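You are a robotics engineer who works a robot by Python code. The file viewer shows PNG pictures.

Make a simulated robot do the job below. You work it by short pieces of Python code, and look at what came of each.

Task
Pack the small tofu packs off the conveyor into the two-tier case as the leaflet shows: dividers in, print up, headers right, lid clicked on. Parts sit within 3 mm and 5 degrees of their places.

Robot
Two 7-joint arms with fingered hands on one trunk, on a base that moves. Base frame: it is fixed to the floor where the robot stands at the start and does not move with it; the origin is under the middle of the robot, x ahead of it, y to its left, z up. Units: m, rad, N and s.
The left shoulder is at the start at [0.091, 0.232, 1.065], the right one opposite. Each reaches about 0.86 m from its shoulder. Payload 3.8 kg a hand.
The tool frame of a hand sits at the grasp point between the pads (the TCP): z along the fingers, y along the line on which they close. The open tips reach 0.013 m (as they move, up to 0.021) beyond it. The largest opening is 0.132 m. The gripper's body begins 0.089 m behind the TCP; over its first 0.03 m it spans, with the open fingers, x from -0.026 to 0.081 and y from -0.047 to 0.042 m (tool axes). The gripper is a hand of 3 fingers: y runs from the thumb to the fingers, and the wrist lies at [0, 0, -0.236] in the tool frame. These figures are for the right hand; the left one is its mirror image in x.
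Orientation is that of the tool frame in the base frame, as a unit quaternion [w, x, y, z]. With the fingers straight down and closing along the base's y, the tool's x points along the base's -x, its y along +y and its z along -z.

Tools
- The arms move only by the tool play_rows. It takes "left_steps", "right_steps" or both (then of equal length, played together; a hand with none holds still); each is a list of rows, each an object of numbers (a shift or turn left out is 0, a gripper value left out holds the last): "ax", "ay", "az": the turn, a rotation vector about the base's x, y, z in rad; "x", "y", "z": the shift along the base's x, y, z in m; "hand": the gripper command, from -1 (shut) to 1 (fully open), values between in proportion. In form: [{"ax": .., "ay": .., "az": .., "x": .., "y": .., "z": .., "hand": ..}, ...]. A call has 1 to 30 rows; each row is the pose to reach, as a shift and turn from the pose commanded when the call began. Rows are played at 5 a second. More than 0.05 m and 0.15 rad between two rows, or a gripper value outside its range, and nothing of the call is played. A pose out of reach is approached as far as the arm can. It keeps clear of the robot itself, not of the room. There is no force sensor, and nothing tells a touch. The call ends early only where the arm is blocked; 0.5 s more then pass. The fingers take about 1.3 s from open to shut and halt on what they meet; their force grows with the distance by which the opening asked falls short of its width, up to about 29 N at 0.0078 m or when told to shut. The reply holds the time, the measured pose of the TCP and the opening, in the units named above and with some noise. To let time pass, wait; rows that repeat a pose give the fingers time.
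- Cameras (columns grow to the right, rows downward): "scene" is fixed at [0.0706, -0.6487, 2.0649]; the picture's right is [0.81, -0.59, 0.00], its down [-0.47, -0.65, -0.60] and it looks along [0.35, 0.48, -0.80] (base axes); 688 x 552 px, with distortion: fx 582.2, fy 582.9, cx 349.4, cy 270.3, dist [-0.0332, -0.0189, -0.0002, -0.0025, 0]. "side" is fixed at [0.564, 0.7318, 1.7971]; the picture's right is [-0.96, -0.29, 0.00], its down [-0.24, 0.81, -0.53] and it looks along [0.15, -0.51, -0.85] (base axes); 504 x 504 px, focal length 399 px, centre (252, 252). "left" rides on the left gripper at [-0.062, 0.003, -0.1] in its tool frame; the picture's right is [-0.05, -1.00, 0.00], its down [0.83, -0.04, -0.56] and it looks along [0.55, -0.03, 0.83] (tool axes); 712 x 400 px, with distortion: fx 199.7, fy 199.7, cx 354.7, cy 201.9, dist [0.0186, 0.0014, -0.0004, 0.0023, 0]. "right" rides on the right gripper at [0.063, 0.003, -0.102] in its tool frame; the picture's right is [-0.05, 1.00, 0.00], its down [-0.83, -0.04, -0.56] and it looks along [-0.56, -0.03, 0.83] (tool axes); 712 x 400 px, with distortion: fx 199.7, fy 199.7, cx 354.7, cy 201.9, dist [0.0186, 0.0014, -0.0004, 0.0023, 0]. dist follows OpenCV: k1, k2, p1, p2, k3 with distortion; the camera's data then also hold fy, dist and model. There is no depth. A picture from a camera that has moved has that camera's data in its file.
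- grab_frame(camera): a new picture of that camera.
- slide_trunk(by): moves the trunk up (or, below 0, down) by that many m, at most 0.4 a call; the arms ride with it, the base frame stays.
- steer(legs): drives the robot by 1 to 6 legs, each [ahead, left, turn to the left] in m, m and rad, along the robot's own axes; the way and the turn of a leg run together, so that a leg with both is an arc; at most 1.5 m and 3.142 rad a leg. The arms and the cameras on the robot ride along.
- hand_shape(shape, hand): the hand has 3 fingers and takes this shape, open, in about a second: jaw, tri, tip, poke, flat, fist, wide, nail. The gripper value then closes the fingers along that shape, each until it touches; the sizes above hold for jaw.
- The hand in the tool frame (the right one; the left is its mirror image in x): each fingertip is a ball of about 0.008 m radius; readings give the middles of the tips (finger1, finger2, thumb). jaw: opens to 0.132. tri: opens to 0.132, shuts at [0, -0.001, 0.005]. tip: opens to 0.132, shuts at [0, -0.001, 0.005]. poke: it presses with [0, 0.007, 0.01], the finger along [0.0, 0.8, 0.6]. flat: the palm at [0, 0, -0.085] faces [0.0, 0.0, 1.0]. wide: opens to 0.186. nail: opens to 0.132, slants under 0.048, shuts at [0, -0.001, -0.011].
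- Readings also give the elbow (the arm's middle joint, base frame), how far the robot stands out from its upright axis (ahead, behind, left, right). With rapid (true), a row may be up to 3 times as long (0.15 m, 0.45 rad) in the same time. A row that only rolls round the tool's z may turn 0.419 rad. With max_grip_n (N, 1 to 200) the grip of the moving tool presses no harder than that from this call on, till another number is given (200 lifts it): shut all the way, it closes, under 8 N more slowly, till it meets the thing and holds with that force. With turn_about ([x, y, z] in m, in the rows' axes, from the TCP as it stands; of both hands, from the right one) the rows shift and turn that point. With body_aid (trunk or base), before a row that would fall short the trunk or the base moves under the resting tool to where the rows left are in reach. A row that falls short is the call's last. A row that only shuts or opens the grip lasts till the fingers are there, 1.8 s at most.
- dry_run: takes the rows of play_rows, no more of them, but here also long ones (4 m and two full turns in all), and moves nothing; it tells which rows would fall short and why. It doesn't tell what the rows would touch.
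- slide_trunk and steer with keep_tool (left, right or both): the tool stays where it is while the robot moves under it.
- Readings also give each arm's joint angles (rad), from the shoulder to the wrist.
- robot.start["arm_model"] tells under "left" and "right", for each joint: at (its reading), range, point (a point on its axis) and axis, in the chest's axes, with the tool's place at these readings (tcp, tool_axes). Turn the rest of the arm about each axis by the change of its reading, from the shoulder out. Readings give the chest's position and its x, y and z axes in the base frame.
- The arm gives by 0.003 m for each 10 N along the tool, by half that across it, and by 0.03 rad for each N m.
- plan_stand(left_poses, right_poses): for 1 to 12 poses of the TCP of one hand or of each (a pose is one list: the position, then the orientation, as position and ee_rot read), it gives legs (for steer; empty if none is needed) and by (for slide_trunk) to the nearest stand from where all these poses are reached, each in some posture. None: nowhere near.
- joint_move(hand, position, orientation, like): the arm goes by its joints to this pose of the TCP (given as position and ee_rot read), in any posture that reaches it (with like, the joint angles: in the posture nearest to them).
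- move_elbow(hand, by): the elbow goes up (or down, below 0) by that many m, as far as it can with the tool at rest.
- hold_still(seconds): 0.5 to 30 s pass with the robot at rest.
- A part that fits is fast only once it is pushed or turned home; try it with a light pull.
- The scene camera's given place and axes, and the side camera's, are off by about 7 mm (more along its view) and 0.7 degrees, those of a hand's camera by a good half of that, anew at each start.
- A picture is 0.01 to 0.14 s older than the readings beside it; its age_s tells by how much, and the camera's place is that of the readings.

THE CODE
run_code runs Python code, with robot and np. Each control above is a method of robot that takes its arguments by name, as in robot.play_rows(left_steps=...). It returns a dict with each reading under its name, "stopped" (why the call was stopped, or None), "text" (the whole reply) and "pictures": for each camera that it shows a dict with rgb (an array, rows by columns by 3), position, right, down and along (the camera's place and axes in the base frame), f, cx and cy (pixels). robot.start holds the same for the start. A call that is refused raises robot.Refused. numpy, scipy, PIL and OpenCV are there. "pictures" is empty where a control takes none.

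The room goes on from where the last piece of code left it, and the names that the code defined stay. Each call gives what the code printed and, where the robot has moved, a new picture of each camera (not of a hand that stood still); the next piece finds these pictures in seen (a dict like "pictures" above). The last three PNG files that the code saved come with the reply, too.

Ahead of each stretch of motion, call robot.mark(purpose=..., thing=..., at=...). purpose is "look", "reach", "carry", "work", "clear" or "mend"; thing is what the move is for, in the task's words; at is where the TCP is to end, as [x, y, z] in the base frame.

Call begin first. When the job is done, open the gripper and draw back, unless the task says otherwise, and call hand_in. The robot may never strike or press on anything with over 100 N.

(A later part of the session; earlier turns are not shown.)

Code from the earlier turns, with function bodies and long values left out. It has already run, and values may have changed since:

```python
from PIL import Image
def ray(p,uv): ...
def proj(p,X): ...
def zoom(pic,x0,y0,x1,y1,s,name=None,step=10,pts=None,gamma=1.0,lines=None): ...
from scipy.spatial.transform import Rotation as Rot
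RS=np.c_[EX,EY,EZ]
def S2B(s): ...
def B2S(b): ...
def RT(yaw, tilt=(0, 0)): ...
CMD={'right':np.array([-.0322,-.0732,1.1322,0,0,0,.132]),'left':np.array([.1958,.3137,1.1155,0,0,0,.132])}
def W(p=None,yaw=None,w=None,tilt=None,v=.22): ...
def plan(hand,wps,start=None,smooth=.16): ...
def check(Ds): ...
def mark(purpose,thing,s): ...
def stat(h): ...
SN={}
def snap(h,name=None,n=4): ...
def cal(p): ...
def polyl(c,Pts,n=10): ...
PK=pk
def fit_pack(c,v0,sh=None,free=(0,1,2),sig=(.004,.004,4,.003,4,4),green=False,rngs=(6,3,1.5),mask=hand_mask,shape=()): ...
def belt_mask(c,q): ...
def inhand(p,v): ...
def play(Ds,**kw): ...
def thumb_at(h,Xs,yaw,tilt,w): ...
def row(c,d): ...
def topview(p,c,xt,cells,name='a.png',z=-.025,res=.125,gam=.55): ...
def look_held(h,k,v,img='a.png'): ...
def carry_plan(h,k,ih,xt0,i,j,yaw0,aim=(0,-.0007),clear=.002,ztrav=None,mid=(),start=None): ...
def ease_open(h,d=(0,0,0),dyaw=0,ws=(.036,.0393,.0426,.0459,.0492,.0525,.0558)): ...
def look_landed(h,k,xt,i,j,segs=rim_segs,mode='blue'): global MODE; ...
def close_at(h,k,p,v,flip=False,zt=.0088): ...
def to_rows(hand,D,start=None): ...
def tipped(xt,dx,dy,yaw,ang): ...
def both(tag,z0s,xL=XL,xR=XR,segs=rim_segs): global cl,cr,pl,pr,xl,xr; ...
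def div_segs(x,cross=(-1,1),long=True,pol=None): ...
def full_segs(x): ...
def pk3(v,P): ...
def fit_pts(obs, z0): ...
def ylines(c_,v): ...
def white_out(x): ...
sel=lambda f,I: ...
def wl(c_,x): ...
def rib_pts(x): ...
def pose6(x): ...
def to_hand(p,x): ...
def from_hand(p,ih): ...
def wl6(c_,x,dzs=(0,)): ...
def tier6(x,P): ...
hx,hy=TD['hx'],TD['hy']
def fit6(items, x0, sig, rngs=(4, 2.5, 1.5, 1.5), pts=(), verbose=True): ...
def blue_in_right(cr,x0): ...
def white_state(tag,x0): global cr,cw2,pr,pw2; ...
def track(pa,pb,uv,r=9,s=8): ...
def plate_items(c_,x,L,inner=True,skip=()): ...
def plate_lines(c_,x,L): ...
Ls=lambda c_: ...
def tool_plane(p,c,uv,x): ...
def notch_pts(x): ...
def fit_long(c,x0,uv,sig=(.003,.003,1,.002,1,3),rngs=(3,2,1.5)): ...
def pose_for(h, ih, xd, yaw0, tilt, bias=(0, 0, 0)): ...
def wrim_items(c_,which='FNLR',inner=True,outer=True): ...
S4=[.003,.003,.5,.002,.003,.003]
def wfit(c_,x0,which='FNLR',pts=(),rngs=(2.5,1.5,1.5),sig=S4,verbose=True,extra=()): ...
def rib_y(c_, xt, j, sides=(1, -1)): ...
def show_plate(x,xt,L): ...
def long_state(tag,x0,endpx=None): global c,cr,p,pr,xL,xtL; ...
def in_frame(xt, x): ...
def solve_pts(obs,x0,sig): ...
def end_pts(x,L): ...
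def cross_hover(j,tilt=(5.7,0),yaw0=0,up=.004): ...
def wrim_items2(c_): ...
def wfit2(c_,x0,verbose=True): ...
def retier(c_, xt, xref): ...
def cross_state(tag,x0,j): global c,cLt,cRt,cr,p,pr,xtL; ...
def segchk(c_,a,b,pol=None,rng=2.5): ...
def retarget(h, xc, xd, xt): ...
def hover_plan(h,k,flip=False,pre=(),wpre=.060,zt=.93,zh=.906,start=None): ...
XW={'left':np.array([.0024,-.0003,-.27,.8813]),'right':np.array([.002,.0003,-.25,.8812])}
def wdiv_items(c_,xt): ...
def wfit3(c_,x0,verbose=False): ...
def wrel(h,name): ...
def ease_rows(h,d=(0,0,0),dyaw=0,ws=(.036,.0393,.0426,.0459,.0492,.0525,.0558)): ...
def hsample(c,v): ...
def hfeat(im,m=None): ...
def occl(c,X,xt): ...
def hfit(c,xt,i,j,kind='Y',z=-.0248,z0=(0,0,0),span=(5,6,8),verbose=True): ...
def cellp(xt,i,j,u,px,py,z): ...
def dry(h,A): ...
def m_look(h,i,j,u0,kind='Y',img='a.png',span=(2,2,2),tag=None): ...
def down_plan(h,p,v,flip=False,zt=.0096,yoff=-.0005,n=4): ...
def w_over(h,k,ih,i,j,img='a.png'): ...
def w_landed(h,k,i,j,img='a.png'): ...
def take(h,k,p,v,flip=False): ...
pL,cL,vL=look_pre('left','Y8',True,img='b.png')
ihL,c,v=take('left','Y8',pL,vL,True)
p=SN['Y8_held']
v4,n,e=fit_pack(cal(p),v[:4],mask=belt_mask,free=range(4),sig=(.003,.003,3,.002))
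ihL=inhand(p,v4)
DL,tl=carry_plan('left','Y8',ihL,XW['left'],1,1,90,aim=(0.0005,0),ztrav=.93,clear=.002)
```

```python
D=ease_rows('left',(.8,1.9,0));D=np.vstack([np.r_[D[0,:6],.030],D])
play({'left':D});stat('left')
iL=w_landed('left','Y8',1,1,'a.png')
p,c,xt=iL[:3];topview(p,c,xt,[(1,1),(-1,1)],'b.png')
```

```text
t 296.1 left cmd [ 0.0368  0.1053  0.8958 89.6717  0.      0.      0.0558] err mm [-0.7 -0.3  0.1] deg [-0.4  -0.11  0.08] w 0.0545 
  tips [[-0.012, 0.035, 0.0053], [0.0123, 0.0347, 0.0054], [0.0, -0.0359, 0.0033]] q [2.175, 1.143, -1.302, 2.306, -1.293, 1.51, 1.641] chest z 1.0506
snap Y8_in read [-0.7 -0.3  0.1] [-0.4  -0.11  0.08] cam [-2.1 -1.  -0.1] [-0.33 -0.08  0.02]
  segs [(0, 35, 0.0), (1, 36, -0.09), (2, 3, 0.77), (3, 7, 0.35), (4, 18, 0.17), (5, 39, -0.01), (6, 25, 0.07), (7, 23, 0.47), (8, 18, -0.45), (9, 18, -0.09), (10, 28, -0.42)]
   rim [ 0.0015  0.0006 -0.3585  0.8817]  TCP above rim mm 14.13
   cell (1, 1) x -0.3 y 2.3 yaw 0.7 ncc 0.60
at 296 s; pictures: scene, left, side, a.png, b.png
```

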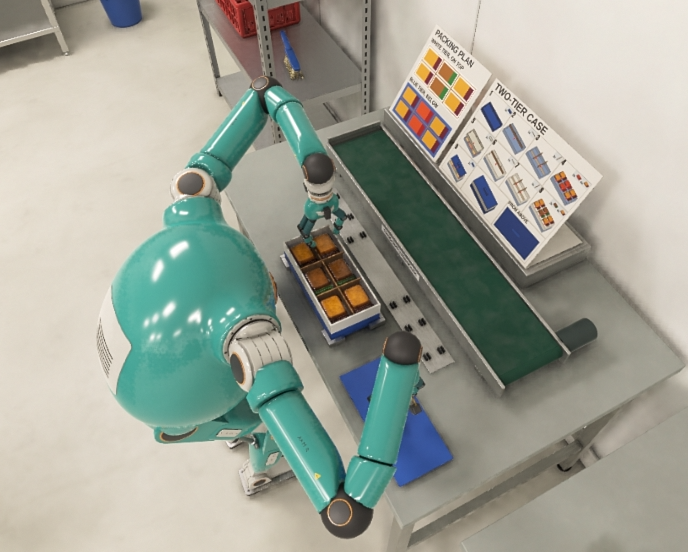

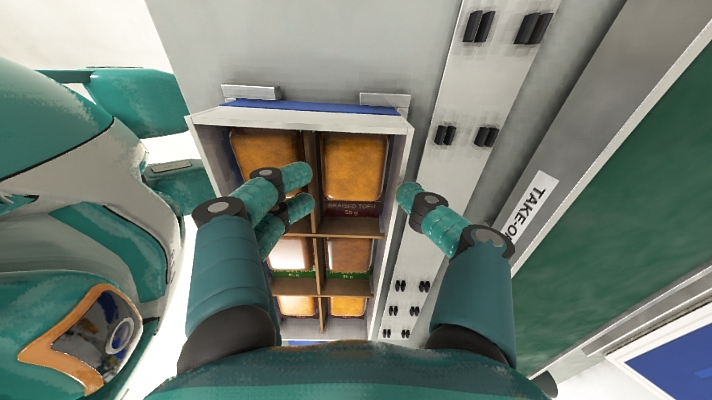

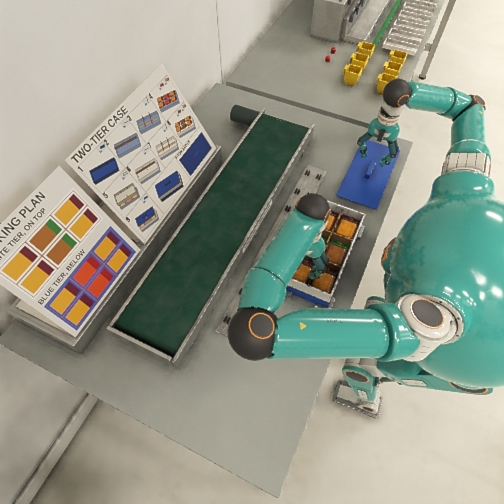

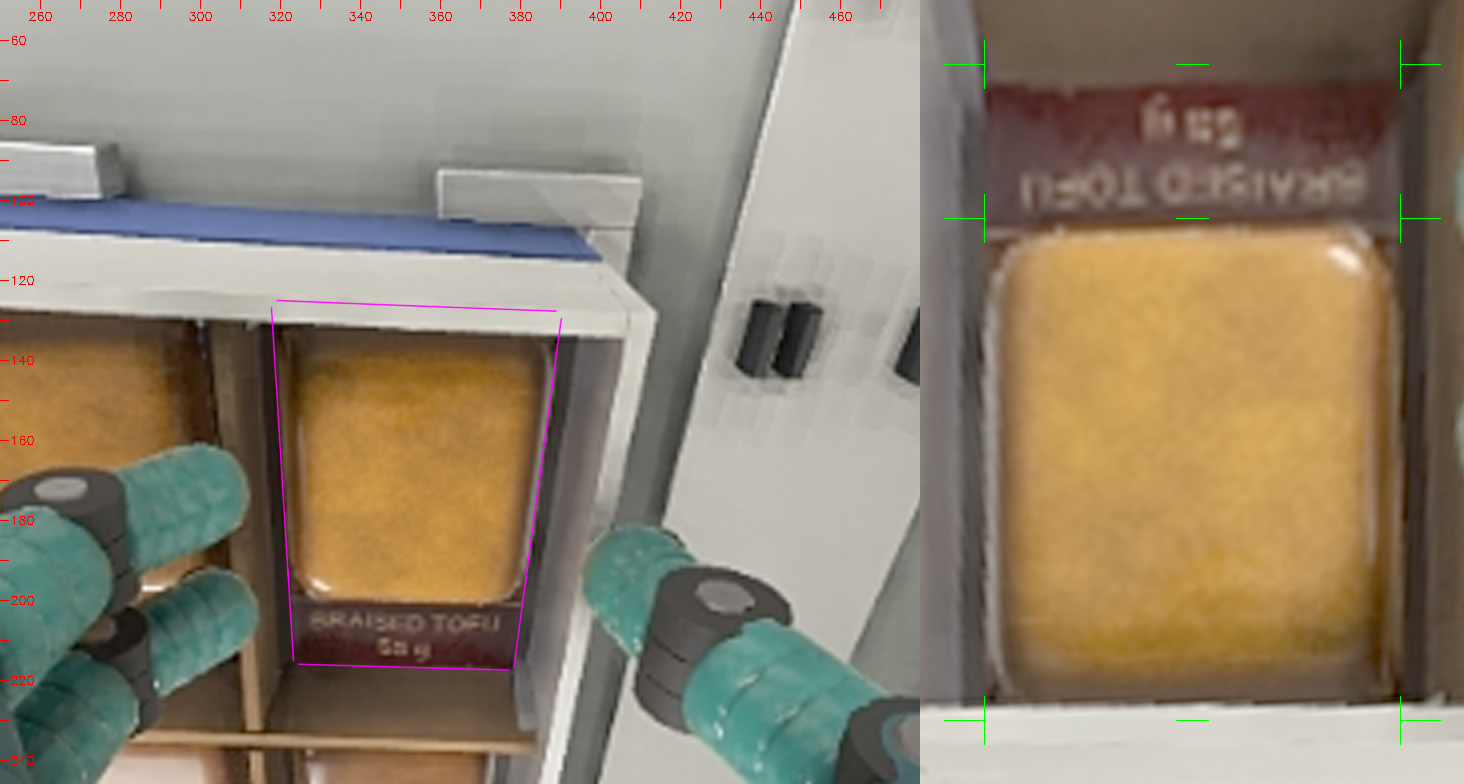

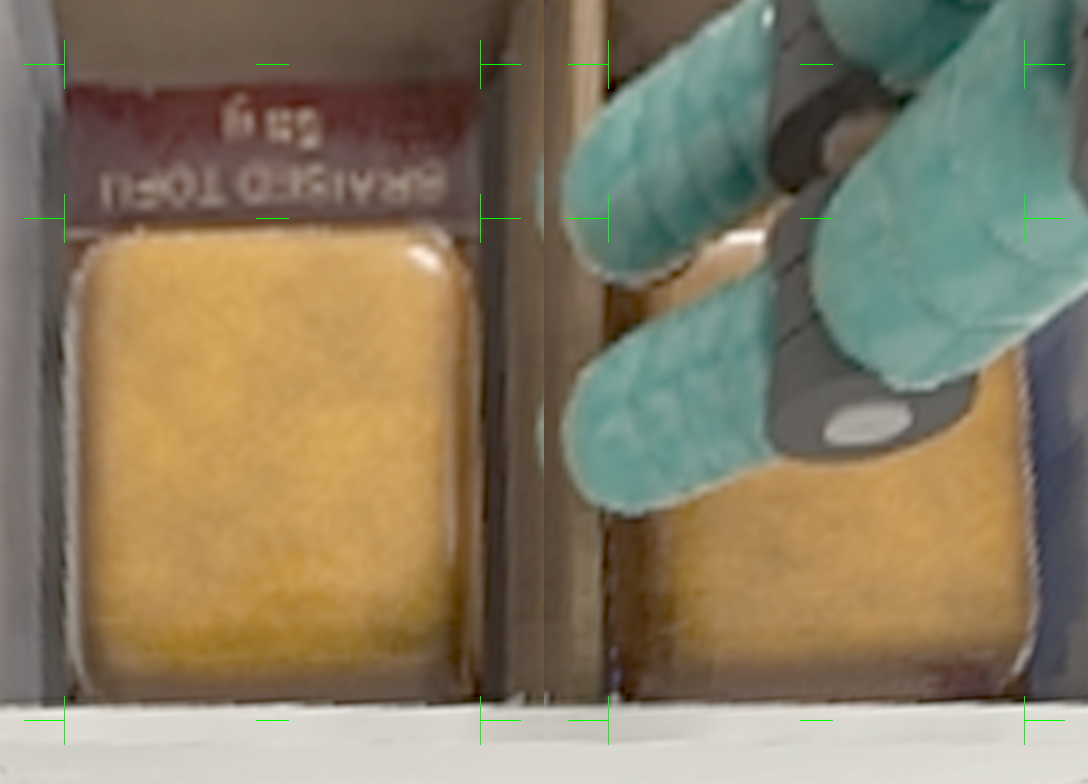

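```python
uY8=iL[3];c0=CMD['left'].copy()
B=cellp(XW['left'],1,1,uY8,0,9,-9.6);tp=thumb_at('left',B,90,(0,8),.132)+[.0008,.001,0]
D=plan('left',[W([c0[0]-.004,c0[1],.906],v=.1,w=.062),W([tp[0],tp[1],.912],yaw=90,w=.132,tilt=(0,8)),W(tp+[0,0,.005],v=.08),W(tp,v=.025)])
check({'left':np.vstack([D,row(D[-1],[0,-2.5,0])])});mark('mend','yellow tofu pack',tp)
play({'left':D});stat('left')
uA=m_look('left',1,1,uY8,tag='Y8_m1')[0]
c0=CMD['left'].copy();play({'left':np.array([row(c0,d) for d in([0,-.6,-.4],[0,-1.5,-.4],[0,-2.3,-.4])])});stat('left')
uA=m_look('left',1,1,(0,1,0),tag='Y8_m2',span=(2,3,2),img='b.png')[0]
```

```text
t 298.3 left cmd [-0.0374  0.1068  0.886  90.      0.      8.      0.132 ] err mm [-0.6 -1.7  0.8] deg [ 0.13 -0.1   0.29] w 0.1314 
  tips [[-0.0123, 0.0742, 0.005], [0.0123, 0.0738, 0.0049], [0.0007, -0.0753, 0.0042]] q [2.171, 1.131, -1.292, 2.445, -1.166, 1.456, 1.785] chest z 1.0487
snap Y8_m1 read [-0.6 -1.7  0.8] [ 0.13 -0.1   0.29] cam [-1.5 -2.6  2.1] [ 0.04 -0.16  0.23]
   tier [ 0.0021 -0.0005 -0.2537  0.8825] thumb [ 32.7 105.7  -9.3]
   cell (1, 1) x -0.5 y 2.1 yaw 0.5 ncc 0.59
t 299.2 left cmd [-0.0374  0.1045  0.8856 90.      0.      8.      0.132 ] err mm [ 0.1 -1.1 -0. ] deg [ 0.14 -0.26  0.29] w 0.1314 
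  tips [[-0.0123, 0.0742, 0.005], [0.0123, 0.0738, 0.0049], [0.0005, -0.0763, 0.0034]] q [2.171, 1.126, -1.292, 2.443, -1.169, 1.456, 1.791] chest z 1.0487
snap Y8_m2 read [ 0.1 -1.1 -0. ] [ 0.14 -0.26  0.29] cam [-0.6 -0.3  2.2] [ 0.06 -0.22  0.33]
   tier [ 0.0025 -0.0003 -0.2853  0.8824] thumb [ 33.  104.7  -9.8]
   cell (1, 1) x 0.3 y 1.4 yaw 0.2 ncc 0.58
at 299 s; pictures: scene, left, side, a.png, b.png
```

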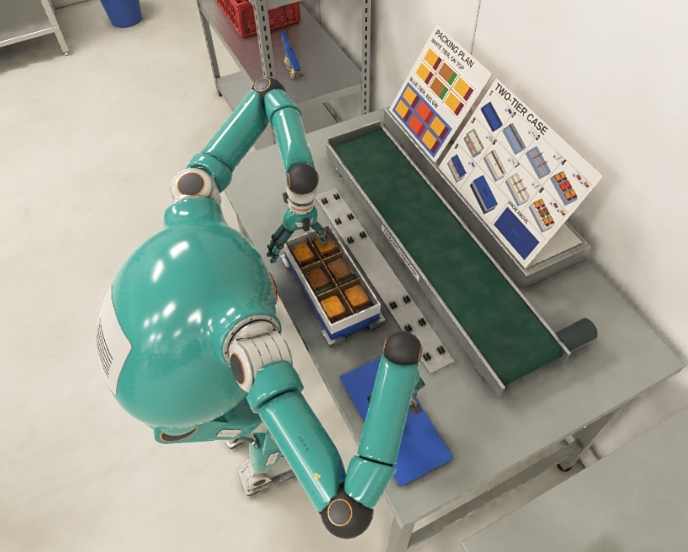

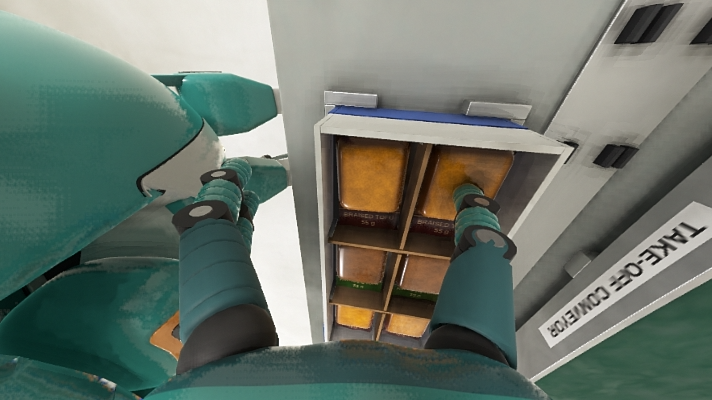

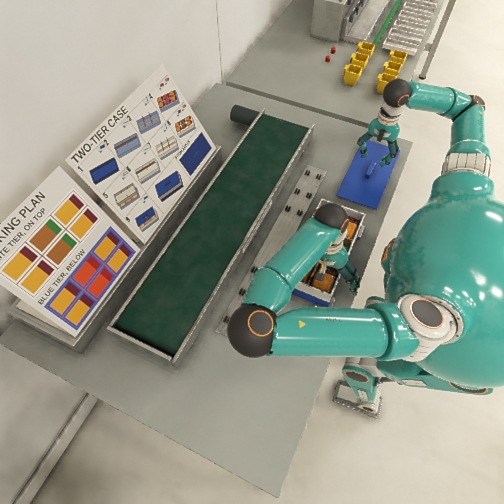

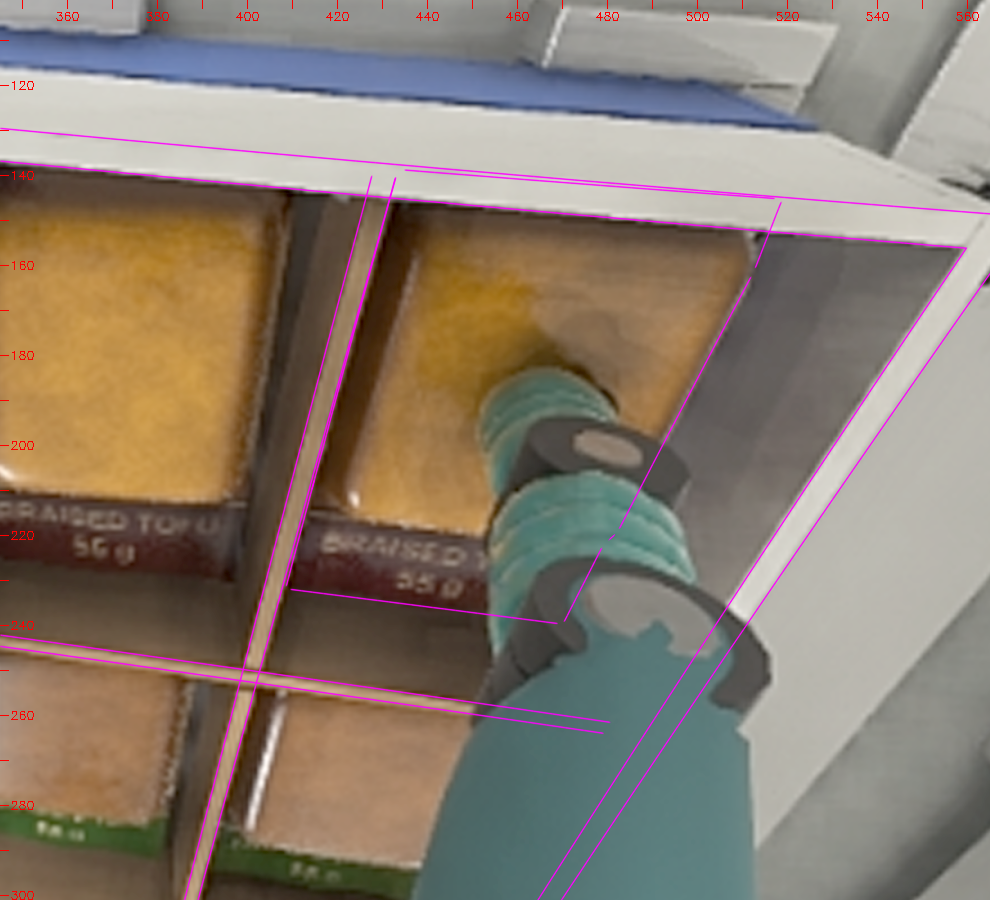

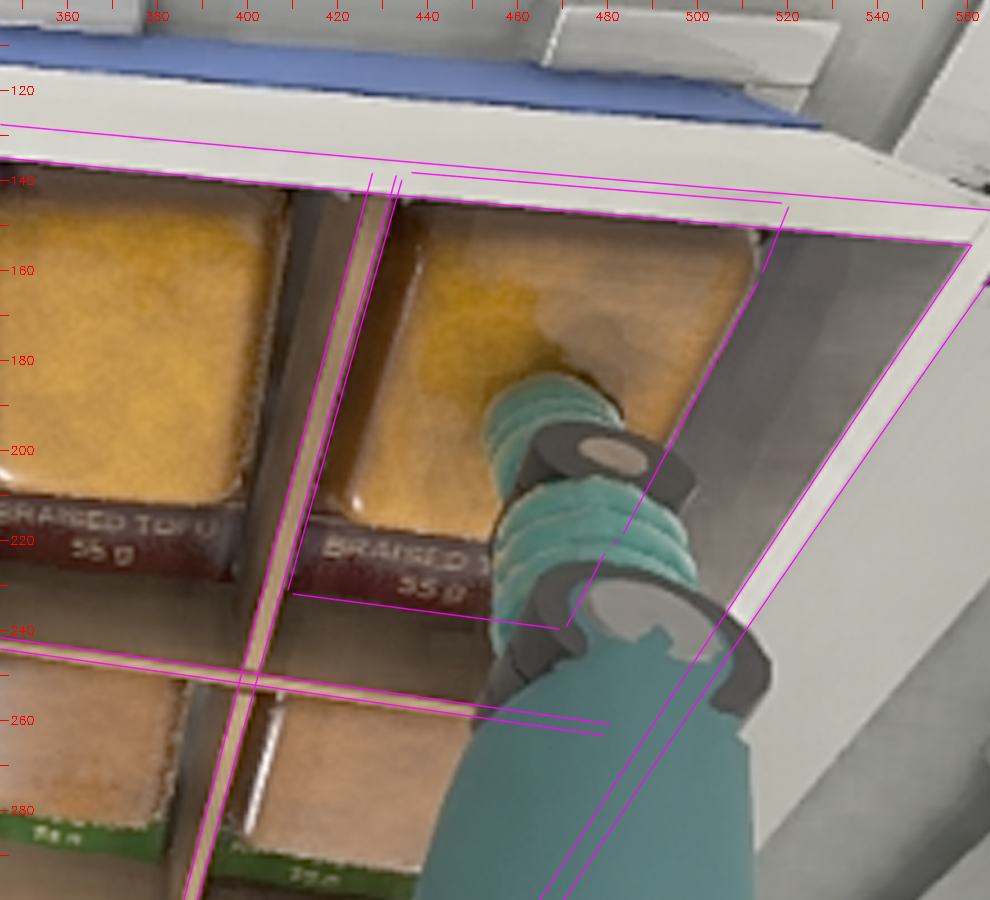

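```python
p=SN['Y8_m2'];c=cal(p);xt=wfit3(c,XW['left']);hfit(c,xt,-1,1,z0=(0,0,2),span=(2,3,2))
c0=CMD['left'].copy();play({'left':np.array([row(c0,d) for d in([0,-.6,0],[0,-1.2,0])])});stat('left')
uA,xt,p,c=m_look('left',1,1,(0,1,0),tag='Y8_m3',span=(2,3,2),img='b.png');hfit(c,xt,-1,1,z0=(0,0,2),span=(2,3,2))
topview(p,c,xt,[(1,1),(-1,1)],'a.png')
```

```text
cell (-1, 1) x 0.7 y 0.1 yaw 3.1 ncc 0.62
t 300.1 left cmd [-0.0374  0.1033  0.8856 90.      0.      8.      0.132 ] err mm [-0.5 -1.3  0.2] deg [ 0.14 -0.26  0.29] w 0.1314 
  tips [[-0.0123, 0.0742, 0.005], [0.0123, 0.0738, 0.0049], [0.0005, -0.0763, 0.0034]] q [2.173, 1.119, -1.292, 2.442, -1.169, 1.454, 1.796] chest z 1.0487
snap Y8_m3 read [-0.5 -1.3  0.2] [ 0.14 -0.26  0.29] cam [-2.2 -1.8  2. ] [ 0.06 -0.3   0.22]
   tier [ 0.002  -0.0007 -0.3564  0.8824] thumb [ 32.3 103.   -9.7]
   cell (1, 1) x 0.3 y 0.3 yaw 0.1 ncc 0.61
   cell (-1, 1) x 0.5 y 0.2 yaw 3.4 ncc 0.61
at 300 s; pictures: scene, side, b.png, a.png
```

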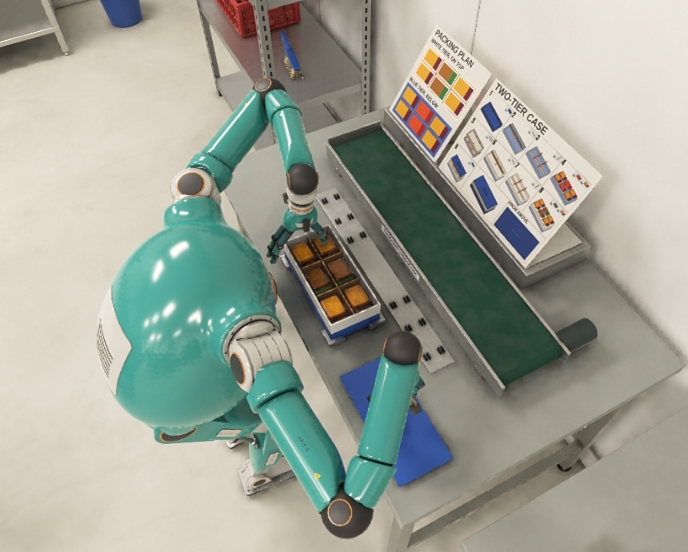

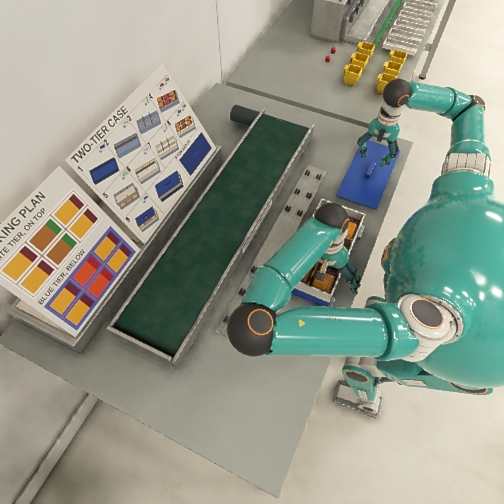

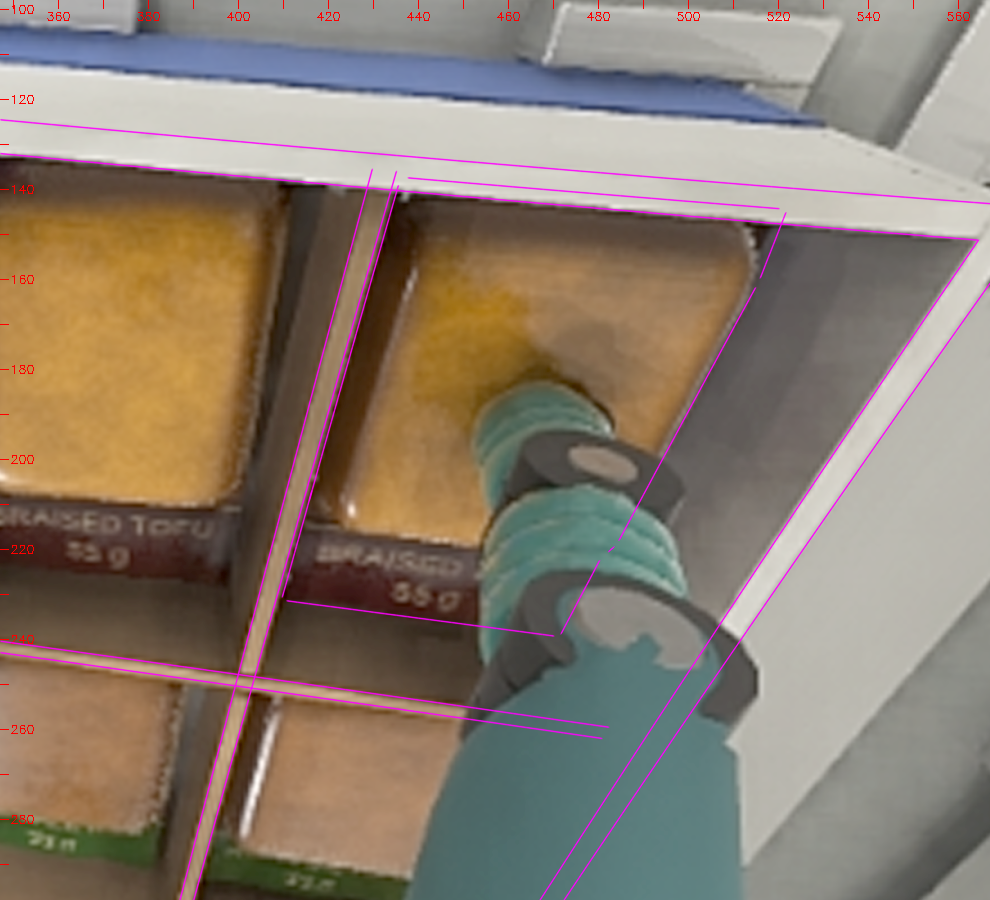

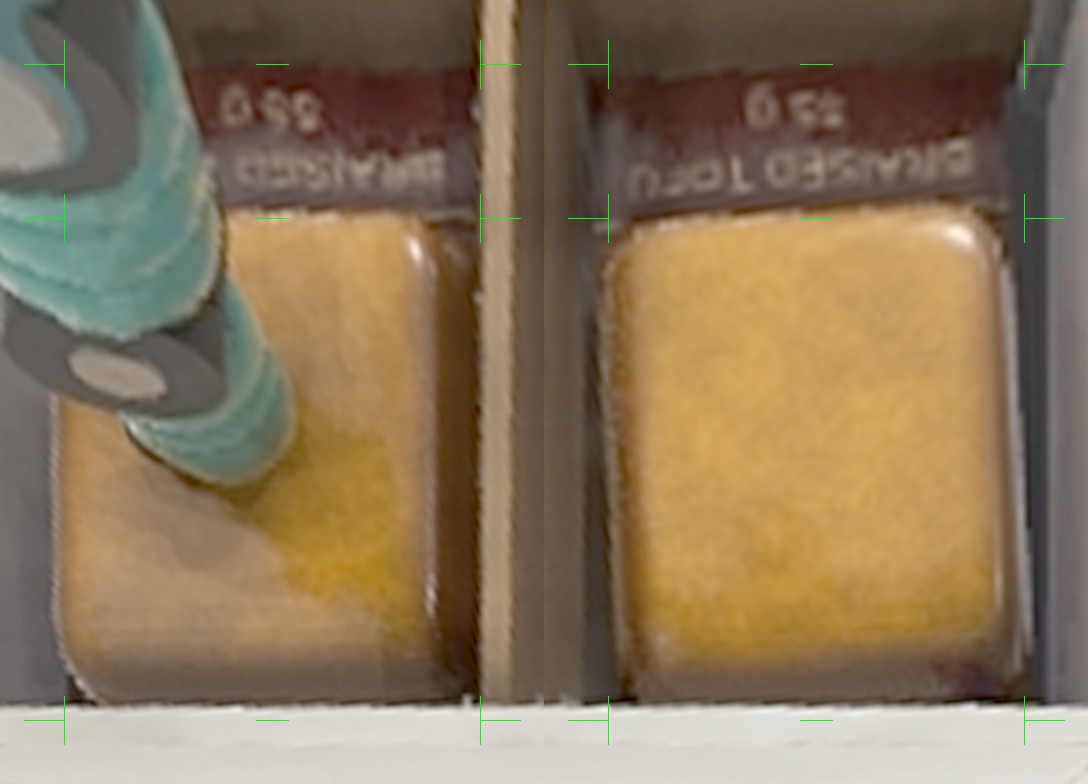

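```python
pr=snap('right','lid_hover');cr=cal(pr)
BLU=np.array([-.8,-.2,1.])
def lid_items(c_,which='FNLR',hx_=None,hy_=None,z=0):
    a_=hx_ or hx;b_=hy_ or hy;E={'F':([1,1],[1,-1]),'R':([1,-1],[-1,-1]),'N':([-1,-1],[-1,1]),'L':([-1,1],[1,1])}
    return [(c_,[E[k][0][0]*a_,E[k][0][1]*b_,z],[E[k][1][0]*a_,E[k][1][1]*b_,z],BLU) for k in which]
xl0=fit6(lid_items(cr,'FNL'),[-.0235,-.382,-.2,.808,0,0],[.003,.003,.5,.003,.01,.01]);print(xl0,hx,hy)
zoom(pr,310,90,400,215,8,'a.png',gamma=.8,pts=proj(cr,S2B(tier6(xl0,[[sx*.006,sy*.03,z] for sx in(-1,1) for sy in(-1,1) for z in(0,.018)]))));
zoom(pr,270,220,450,400,5,'b.png',gamma=.8,lines=wl6(cr,xl0));
import matplotlib
print([k for k in SN if k.startswith('lid')])
c=cal(SN['wc1_down']);zoom(SN['wc1_down'],500,140,712,310,6,'c.png',gamma=.8);
```

```text
snap lid_hover read [1.4 0.  0.5] [ 0.16  0.01 -0.08] cam [3.6 1.2 1.8] [ 0.06 -0.1  -0.06]
  segs [(0, 24, -0.0), (1, 20, -0.0), (2, 40, 0.0)]
[-0.0235 -0.3835 -0.2491  0.8099 -0.0015 -0.0002] 0.0673 0.1448
Traceback (most recent call last):
  File "code205", line 9, in <module>
    import matplotlib
ModuleNotFoundError: No module named 'matplotlib'
at 300 s; pictures: a.png, b.png
```

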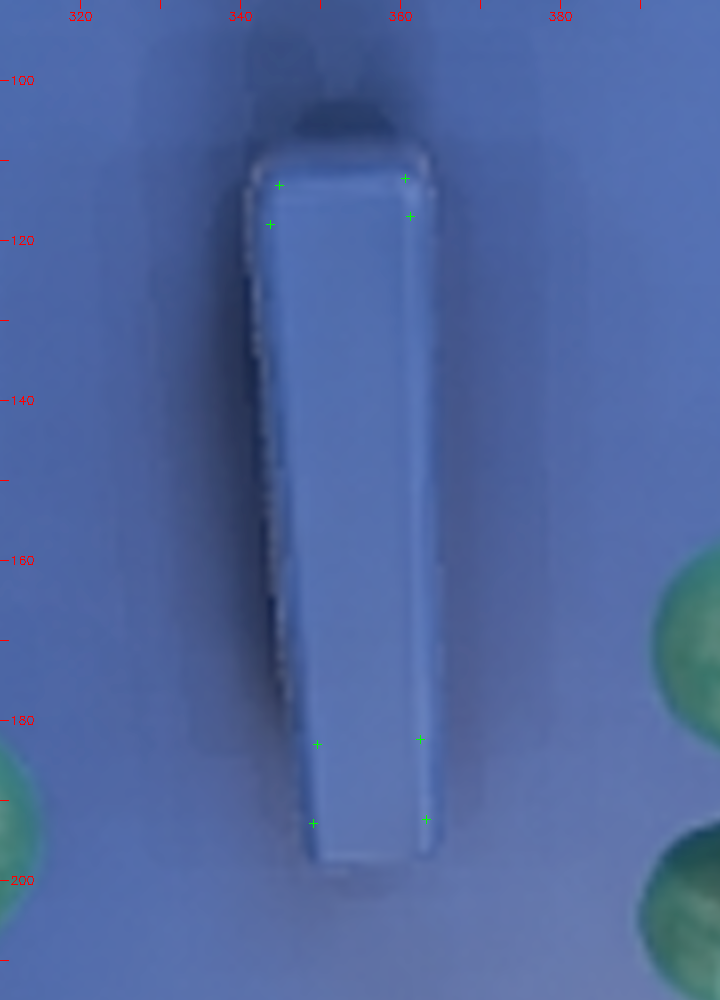

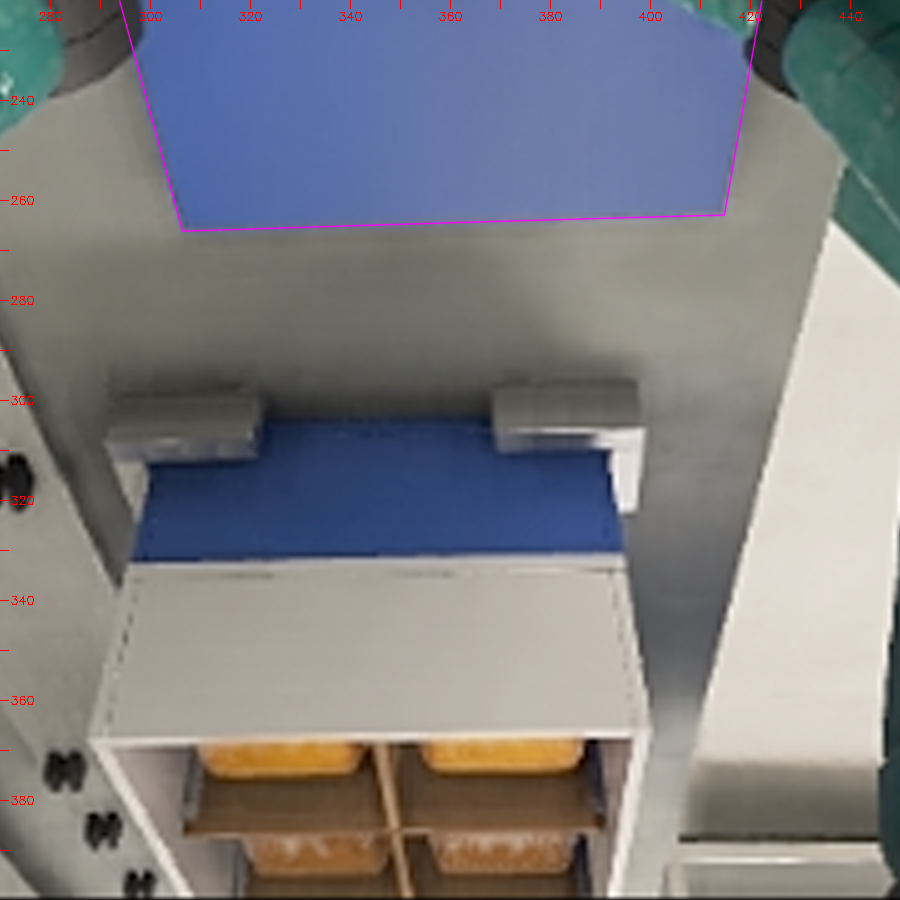

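```python
best=[]
for k,p_ in SN.items():
    c_=cal(p_);X=S2B([[-.0235,-.3825,.82]]);d=(X-c_['position'])[0];uv=proj(c_,X)[0]
    if d@c_['along']>.03 and 20<uv[0]<690 and 20<uv[1]<380:
        dv=d@RS;best.append((k,round(np.linalg.norm(d),3),uv.round().tolist(),(dv/np.linalg.norm(dv)).round(2).tolist()))
best.sort(key=lambda a:a[1]);print(*best[:24],sep='\n')
ims=[]
for k in [b[0] for b in best if b[0]!='lid_hover'][:40:7][:6]:
    c_=cal(SN[k]);uv=proj(c_,S2B([[-.0235,-.3825,.82]]))[0];ims.append(zoom(SN[k],uv[0]-45,uv[1]-40,uv[0]+45,uv[1]+40,6,gamma=.8));print(k)
while len(ims)<6:ims.append(ims[-1])
Image.fromarray(np.vstack([np.hstack(ims[:3]),np.hstack(ims[3:6])])).save('a.png')
```

```text
('lid_hover', np.float64(0.165), [355.0, 157.0], [0.02, 0.35, -0.94])
('r17', np.float64(0.311), [182.0, 335.0], [-0.57, -0.72, -0.41])
('Y4_pre', np.float64(0.501), [191.0, 340.0], [-0.61, -0.73, -0.32])
('Y4_held', np.float64(0.501), [191.0, 340.0], [-0.61, -0.73, -0.32])
('Y8_m3', np.float64(0.58), [354.0, 365.0], [0.01, -0.95, -0.3])
('Y8_m2', np.float64(0.582), [353.0, 365.0], [0.01, -0.95, -0.3])
('Y8_m1', np.float64(0.583), [354.0, 365.0], [0.01, -0.95, -0.3])
('Y8_over', np.float64(0.587), [320.0, 355.0], [-0.09, -0.94, -0.32])
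('Y8_in', np.float64(0.589), [320.0, 356.0], [-0.09, -0.94, -0.31])
r17
Y8_in
at 300 s; pictures: a.png
```

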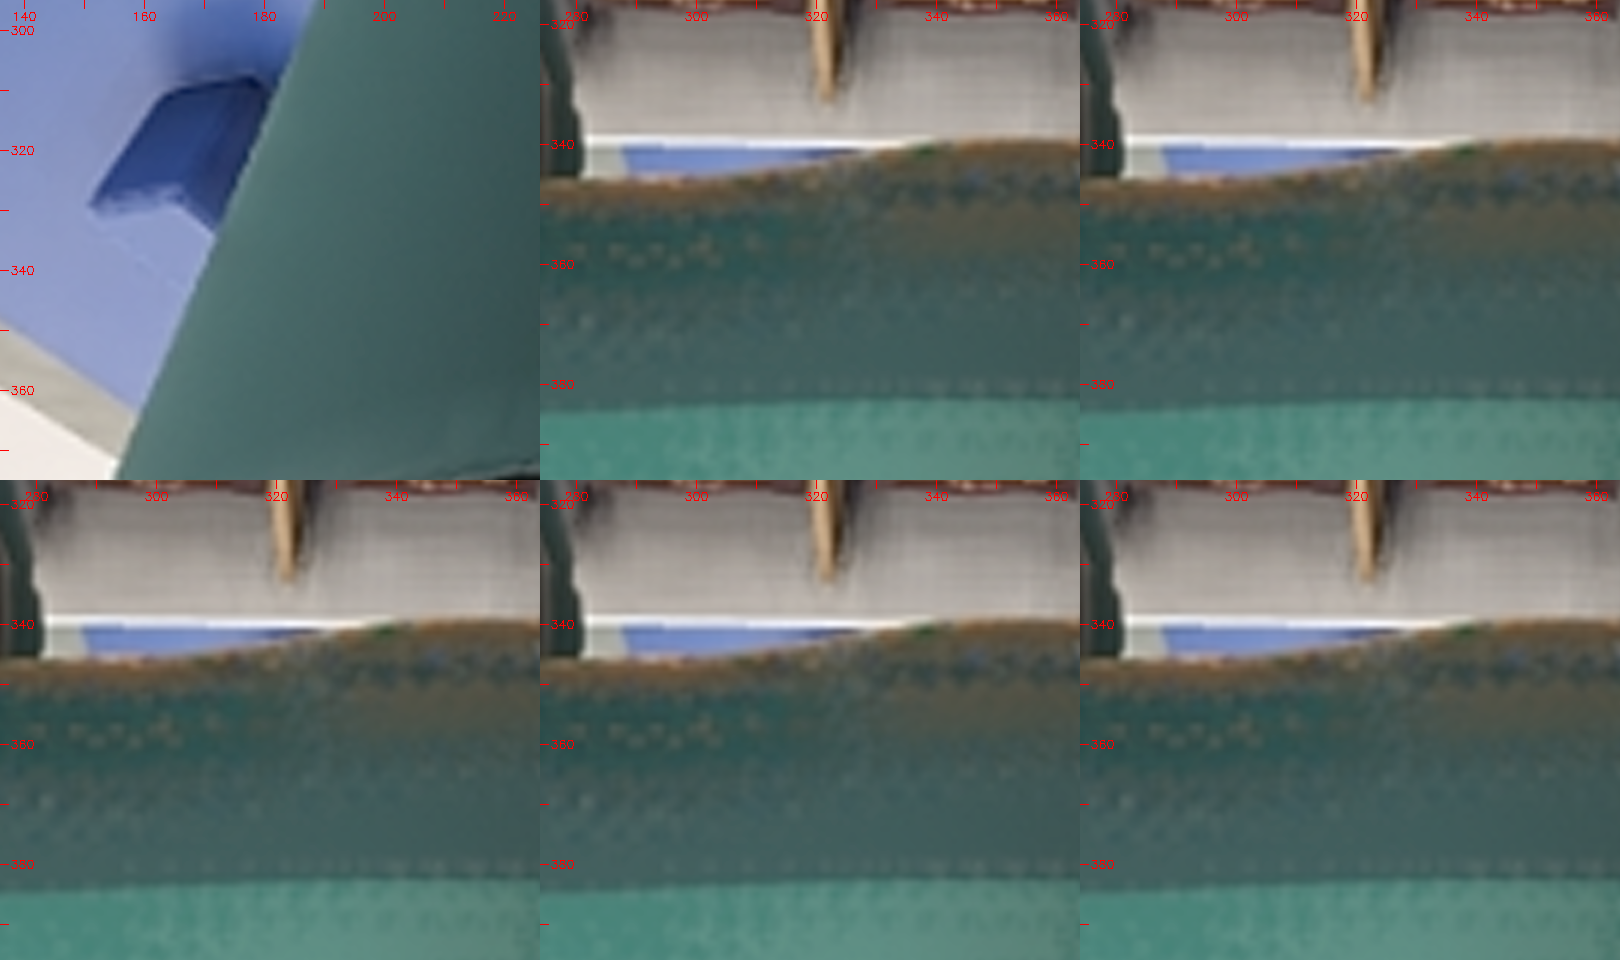

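```python
ih=to_hand(pr,xl0);print(ih[0]*1000)
c0=CMD['right'].copy();X=c0[:3]+RT(90)@ih[0];g=np.array([X[0],X[1]+.0005,X[2]+.0158]);print(g)
DR=plan('right',[W([g[0],g[1],.85],yaw=89.85,w=.034,v=.09),W(g,v=.06)])
cl=CMD['left'].copy()
DL=plan('left',[W(cl[:3]+[0,0,.008],v=.035),W(cl[:3]+[0,0,.028],v=.1),W([.015,.195,.905],tilt=(0,0)),W([.03,.215,.89],v=.15),W([.03,.215,.862],v=.12)])
check({'left':DL,'right':DR});mark('reach','lid',g)
play({'left':DL,'right':DR});stat('left');stat('right')
pr=snap('right','lid_pre');cr=cal(pr)
xl1=fit6(lid_items(cr,'FNL'),xl0,[.003,.003,.5,.003,.01,.01]);print(xl1,to_hand(pr,xl1)[0]*1000)
zoom(pr,170,60,560,330,3.5,'a.png',gamma=.8,lines=wl6(cr,xl1));
```

```text
[ 2.2627  1.596  66.2272]
[-0.0261 -0.3838  0.8246]
t 302.4 left cmd [ 0.03   0.215  0.862 90.     0.     0.     0.132] err mm [-0.7 -1.  -0.1] deg [-0.1   0.24 -0.08] w 0.1313 
  tips [[-0.0123, 0.0742, 0.005], [0.0123, 0.0738, 0.0049], [-0.0001, -0.0747, 0.0036]] q [1.991, 1.534, -1.293, 2.447, -1.363, 1.464, 1.367] chest z 1.0492
t 302.4 right cmd [-0.0261 -0.3838  0.8246 89.85    0.      0.      0.034 ] err mm [-0.3  0.2 -0.5] deg [0.16 0.01 0.07] w 0.035 
  tips [[0.0122, 0.0246, 0.0049], [-0.0119, 0.0253, 0.0051], [0.0006, -0.0264, 0.0038]] q [-0.059, 1.447, 0.698, 2.41, 1.604, -1.728, -2.386] chest z 1.0492
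snap lid_pre read [-0.3  0.2 -0.5] [0.16 0.01 0.07] cam [ 2.9 -1.2  0.5] [ 0.17 -0.08  0.12]
  segs [(0, 24, 0.02), (1, 19, 0.0), (2, 40, -0.0)]
[-0.0236 -0.3833 -0.2398  0.8094 -0.0038 -0.0005] [-0.9652 -1.224  15.1915]
at 302 s; pictures: scene, right, left, side, a.png
```

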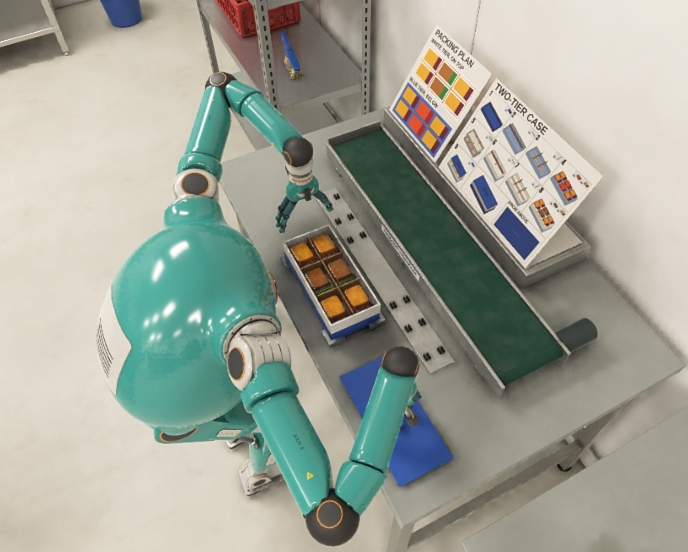

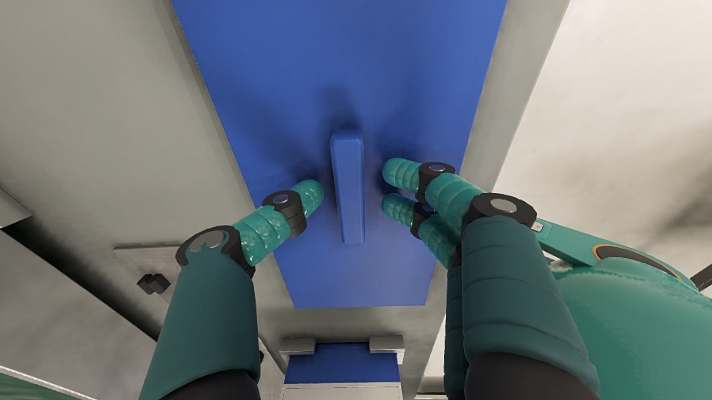

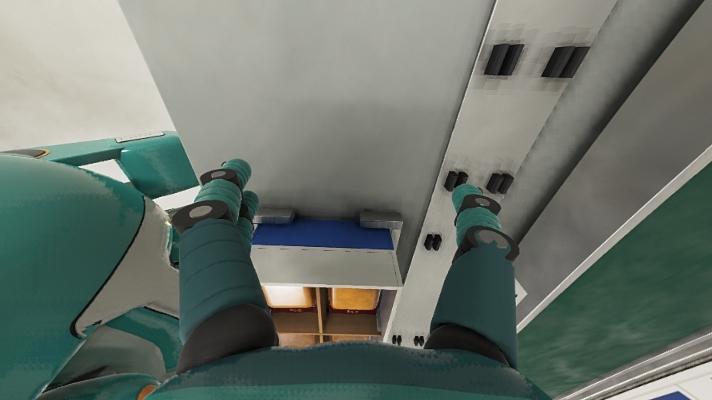

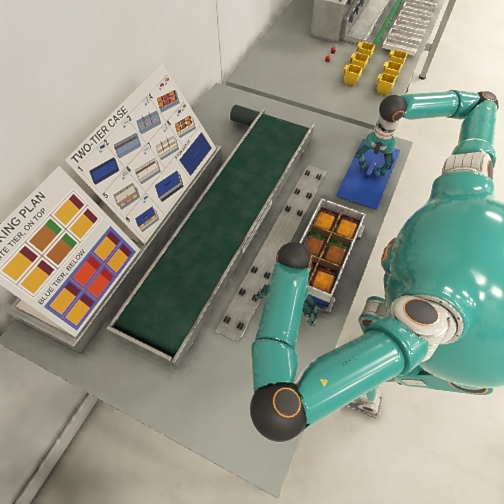

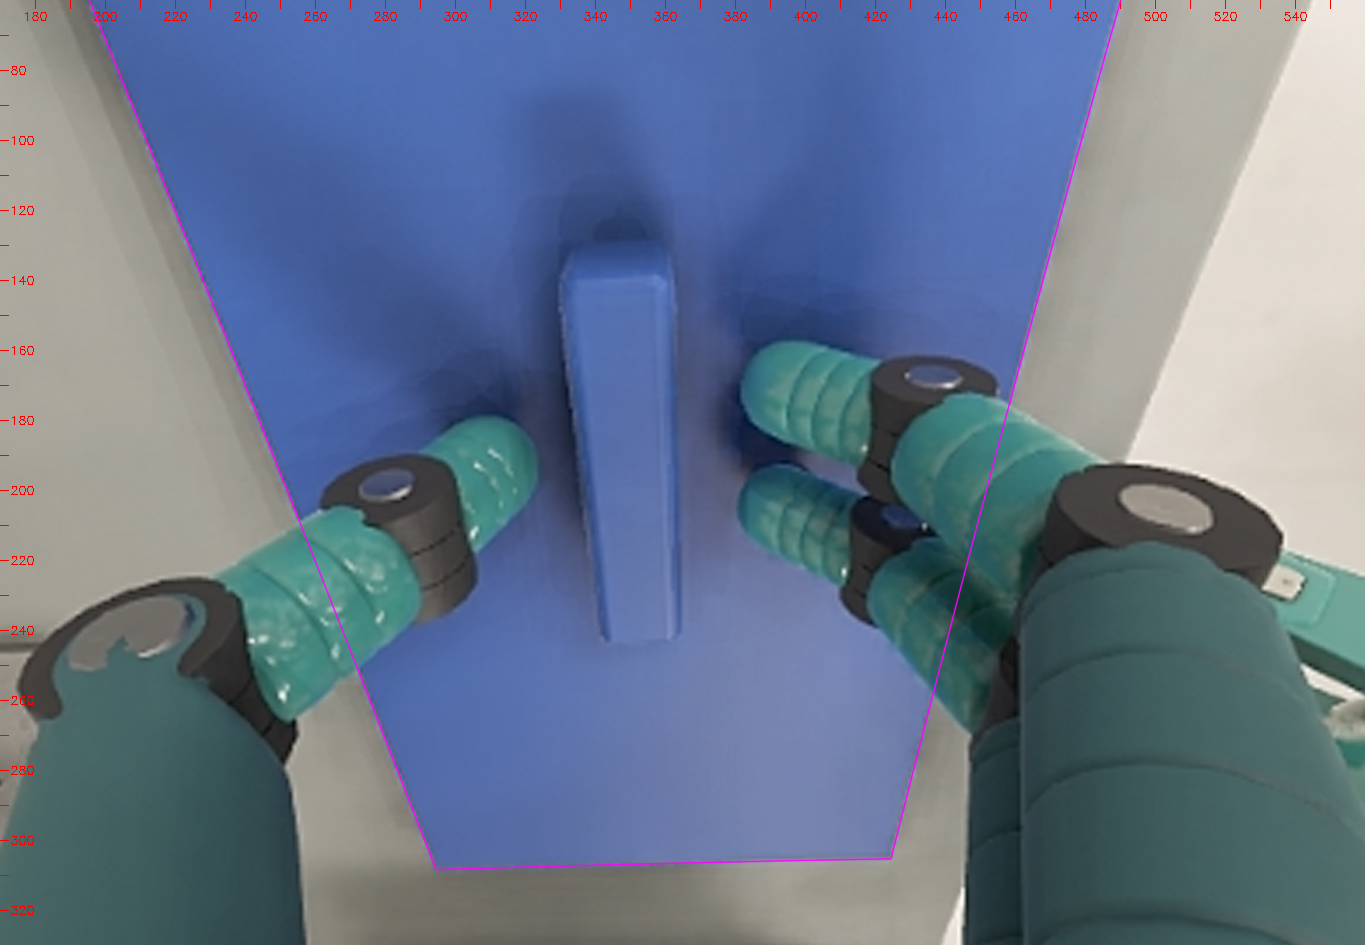

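```python
A=row(CMD['right'],[.9,.6,0]);E=A.copy();E[6]=0
play({'right':np.array([A,E])},max_grip_n=200);stat('right')
pr=snap('right','lid_held');cr=cal(pr)
xl2=fit6(lid_items(cr,'FNL'),xl1,[.003,.003,.5,.003,.01,.01]);ihLid=to_hand(pr,xl2);print(xl2,ihLid[0]*1000,Rot.from_matrix(ihLid[1]).as_euler('xyz',degrees=True))
zoom(pr,170,60,560,330,3,'a.png',gamma=.8,lines=wl6(cr,xl2));
pl=snap('left','left_obs',n=6);cl_=cal(pl)
itW=lambda c_:wrim_items(c_,'FN')+[(c_,[-hx,hy,0],[hx,hy,0],None),(c_,[-hx+.004,hy-.004,0],[hx-.004,hy-.004,0],None),(c_,[hx,hy,-.002],[hx,hy,-.035],None),(c_,[-hx+.01,hy,-.037],[hx-.01,hy,-.037],None)]
xwL=fit6(itW(cl_),np.r_[XW['left'],0,0],S4,rngs=(2.5,1.5,1.5))[:4];print(xwL)
Ls_=[[it[1],it[2]] for it in itW(cl_)]
PL=[[[i*.0325-.026,.095-.041,-.0248],[i*.0325+.026,.095-.041,-.0248]] for i in(-1,1)]
zoom(pl,240,205,425,345,7,'b.png',gamma=.8,lines=sum([polyl(cl_,list(tier6(xwL,l)),30) for l in Ls_+PL],[]));
```

```text
t 304.5 right cmd [-0.0252 -0.3832  0.8246 89.85    0.      0.      0.    ] err mm [-0.  -0.6 -0.9] deg [0.15 0.17 0.07] w 0.013 
  tips [[0.0123, 0.0125, 0.0043], [-0.0123, 0.013, 0.0043], [-0.0001, -0.0137, 0.0031]] q [-0.054, 1.456, 0.689, 2.41, 1.607, -1.723, -2.379] chest z 1.0492
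snap lid_held read [-0.  -0.6 -0.9] [0.15 0.17 0.07] cam [1.7 0.1 0.5] [0.21 0.08 0.07]
  segs [(0, 24, 0.01), (1, 14, 0.01), (2, 40, -0.03)]
[-0.0248 -0.3842 -0.2216  0.8097 -0.0048 -0.0025] [ 0.8514  0.392  14.6379] [179.818    0.1297 -89.8581]
snap left_obs read [-0.7 -1.1  0.1] [-0.1   0.24 -0.08] cam [-0.7 -1.8  2. ] [-0.15  0.23  0.09]
  segs [(0, 13, -0.0), (1, 13, -0.08), (4, 31, 0.09), (5, 30, -0.08), (6, 39, -0.01), (7, 40, -0.0)]
[ 0.0018  0.002  -0.2042  0.8823]
at 304 s; pictures: scene, right, side, a.png, b.png
```

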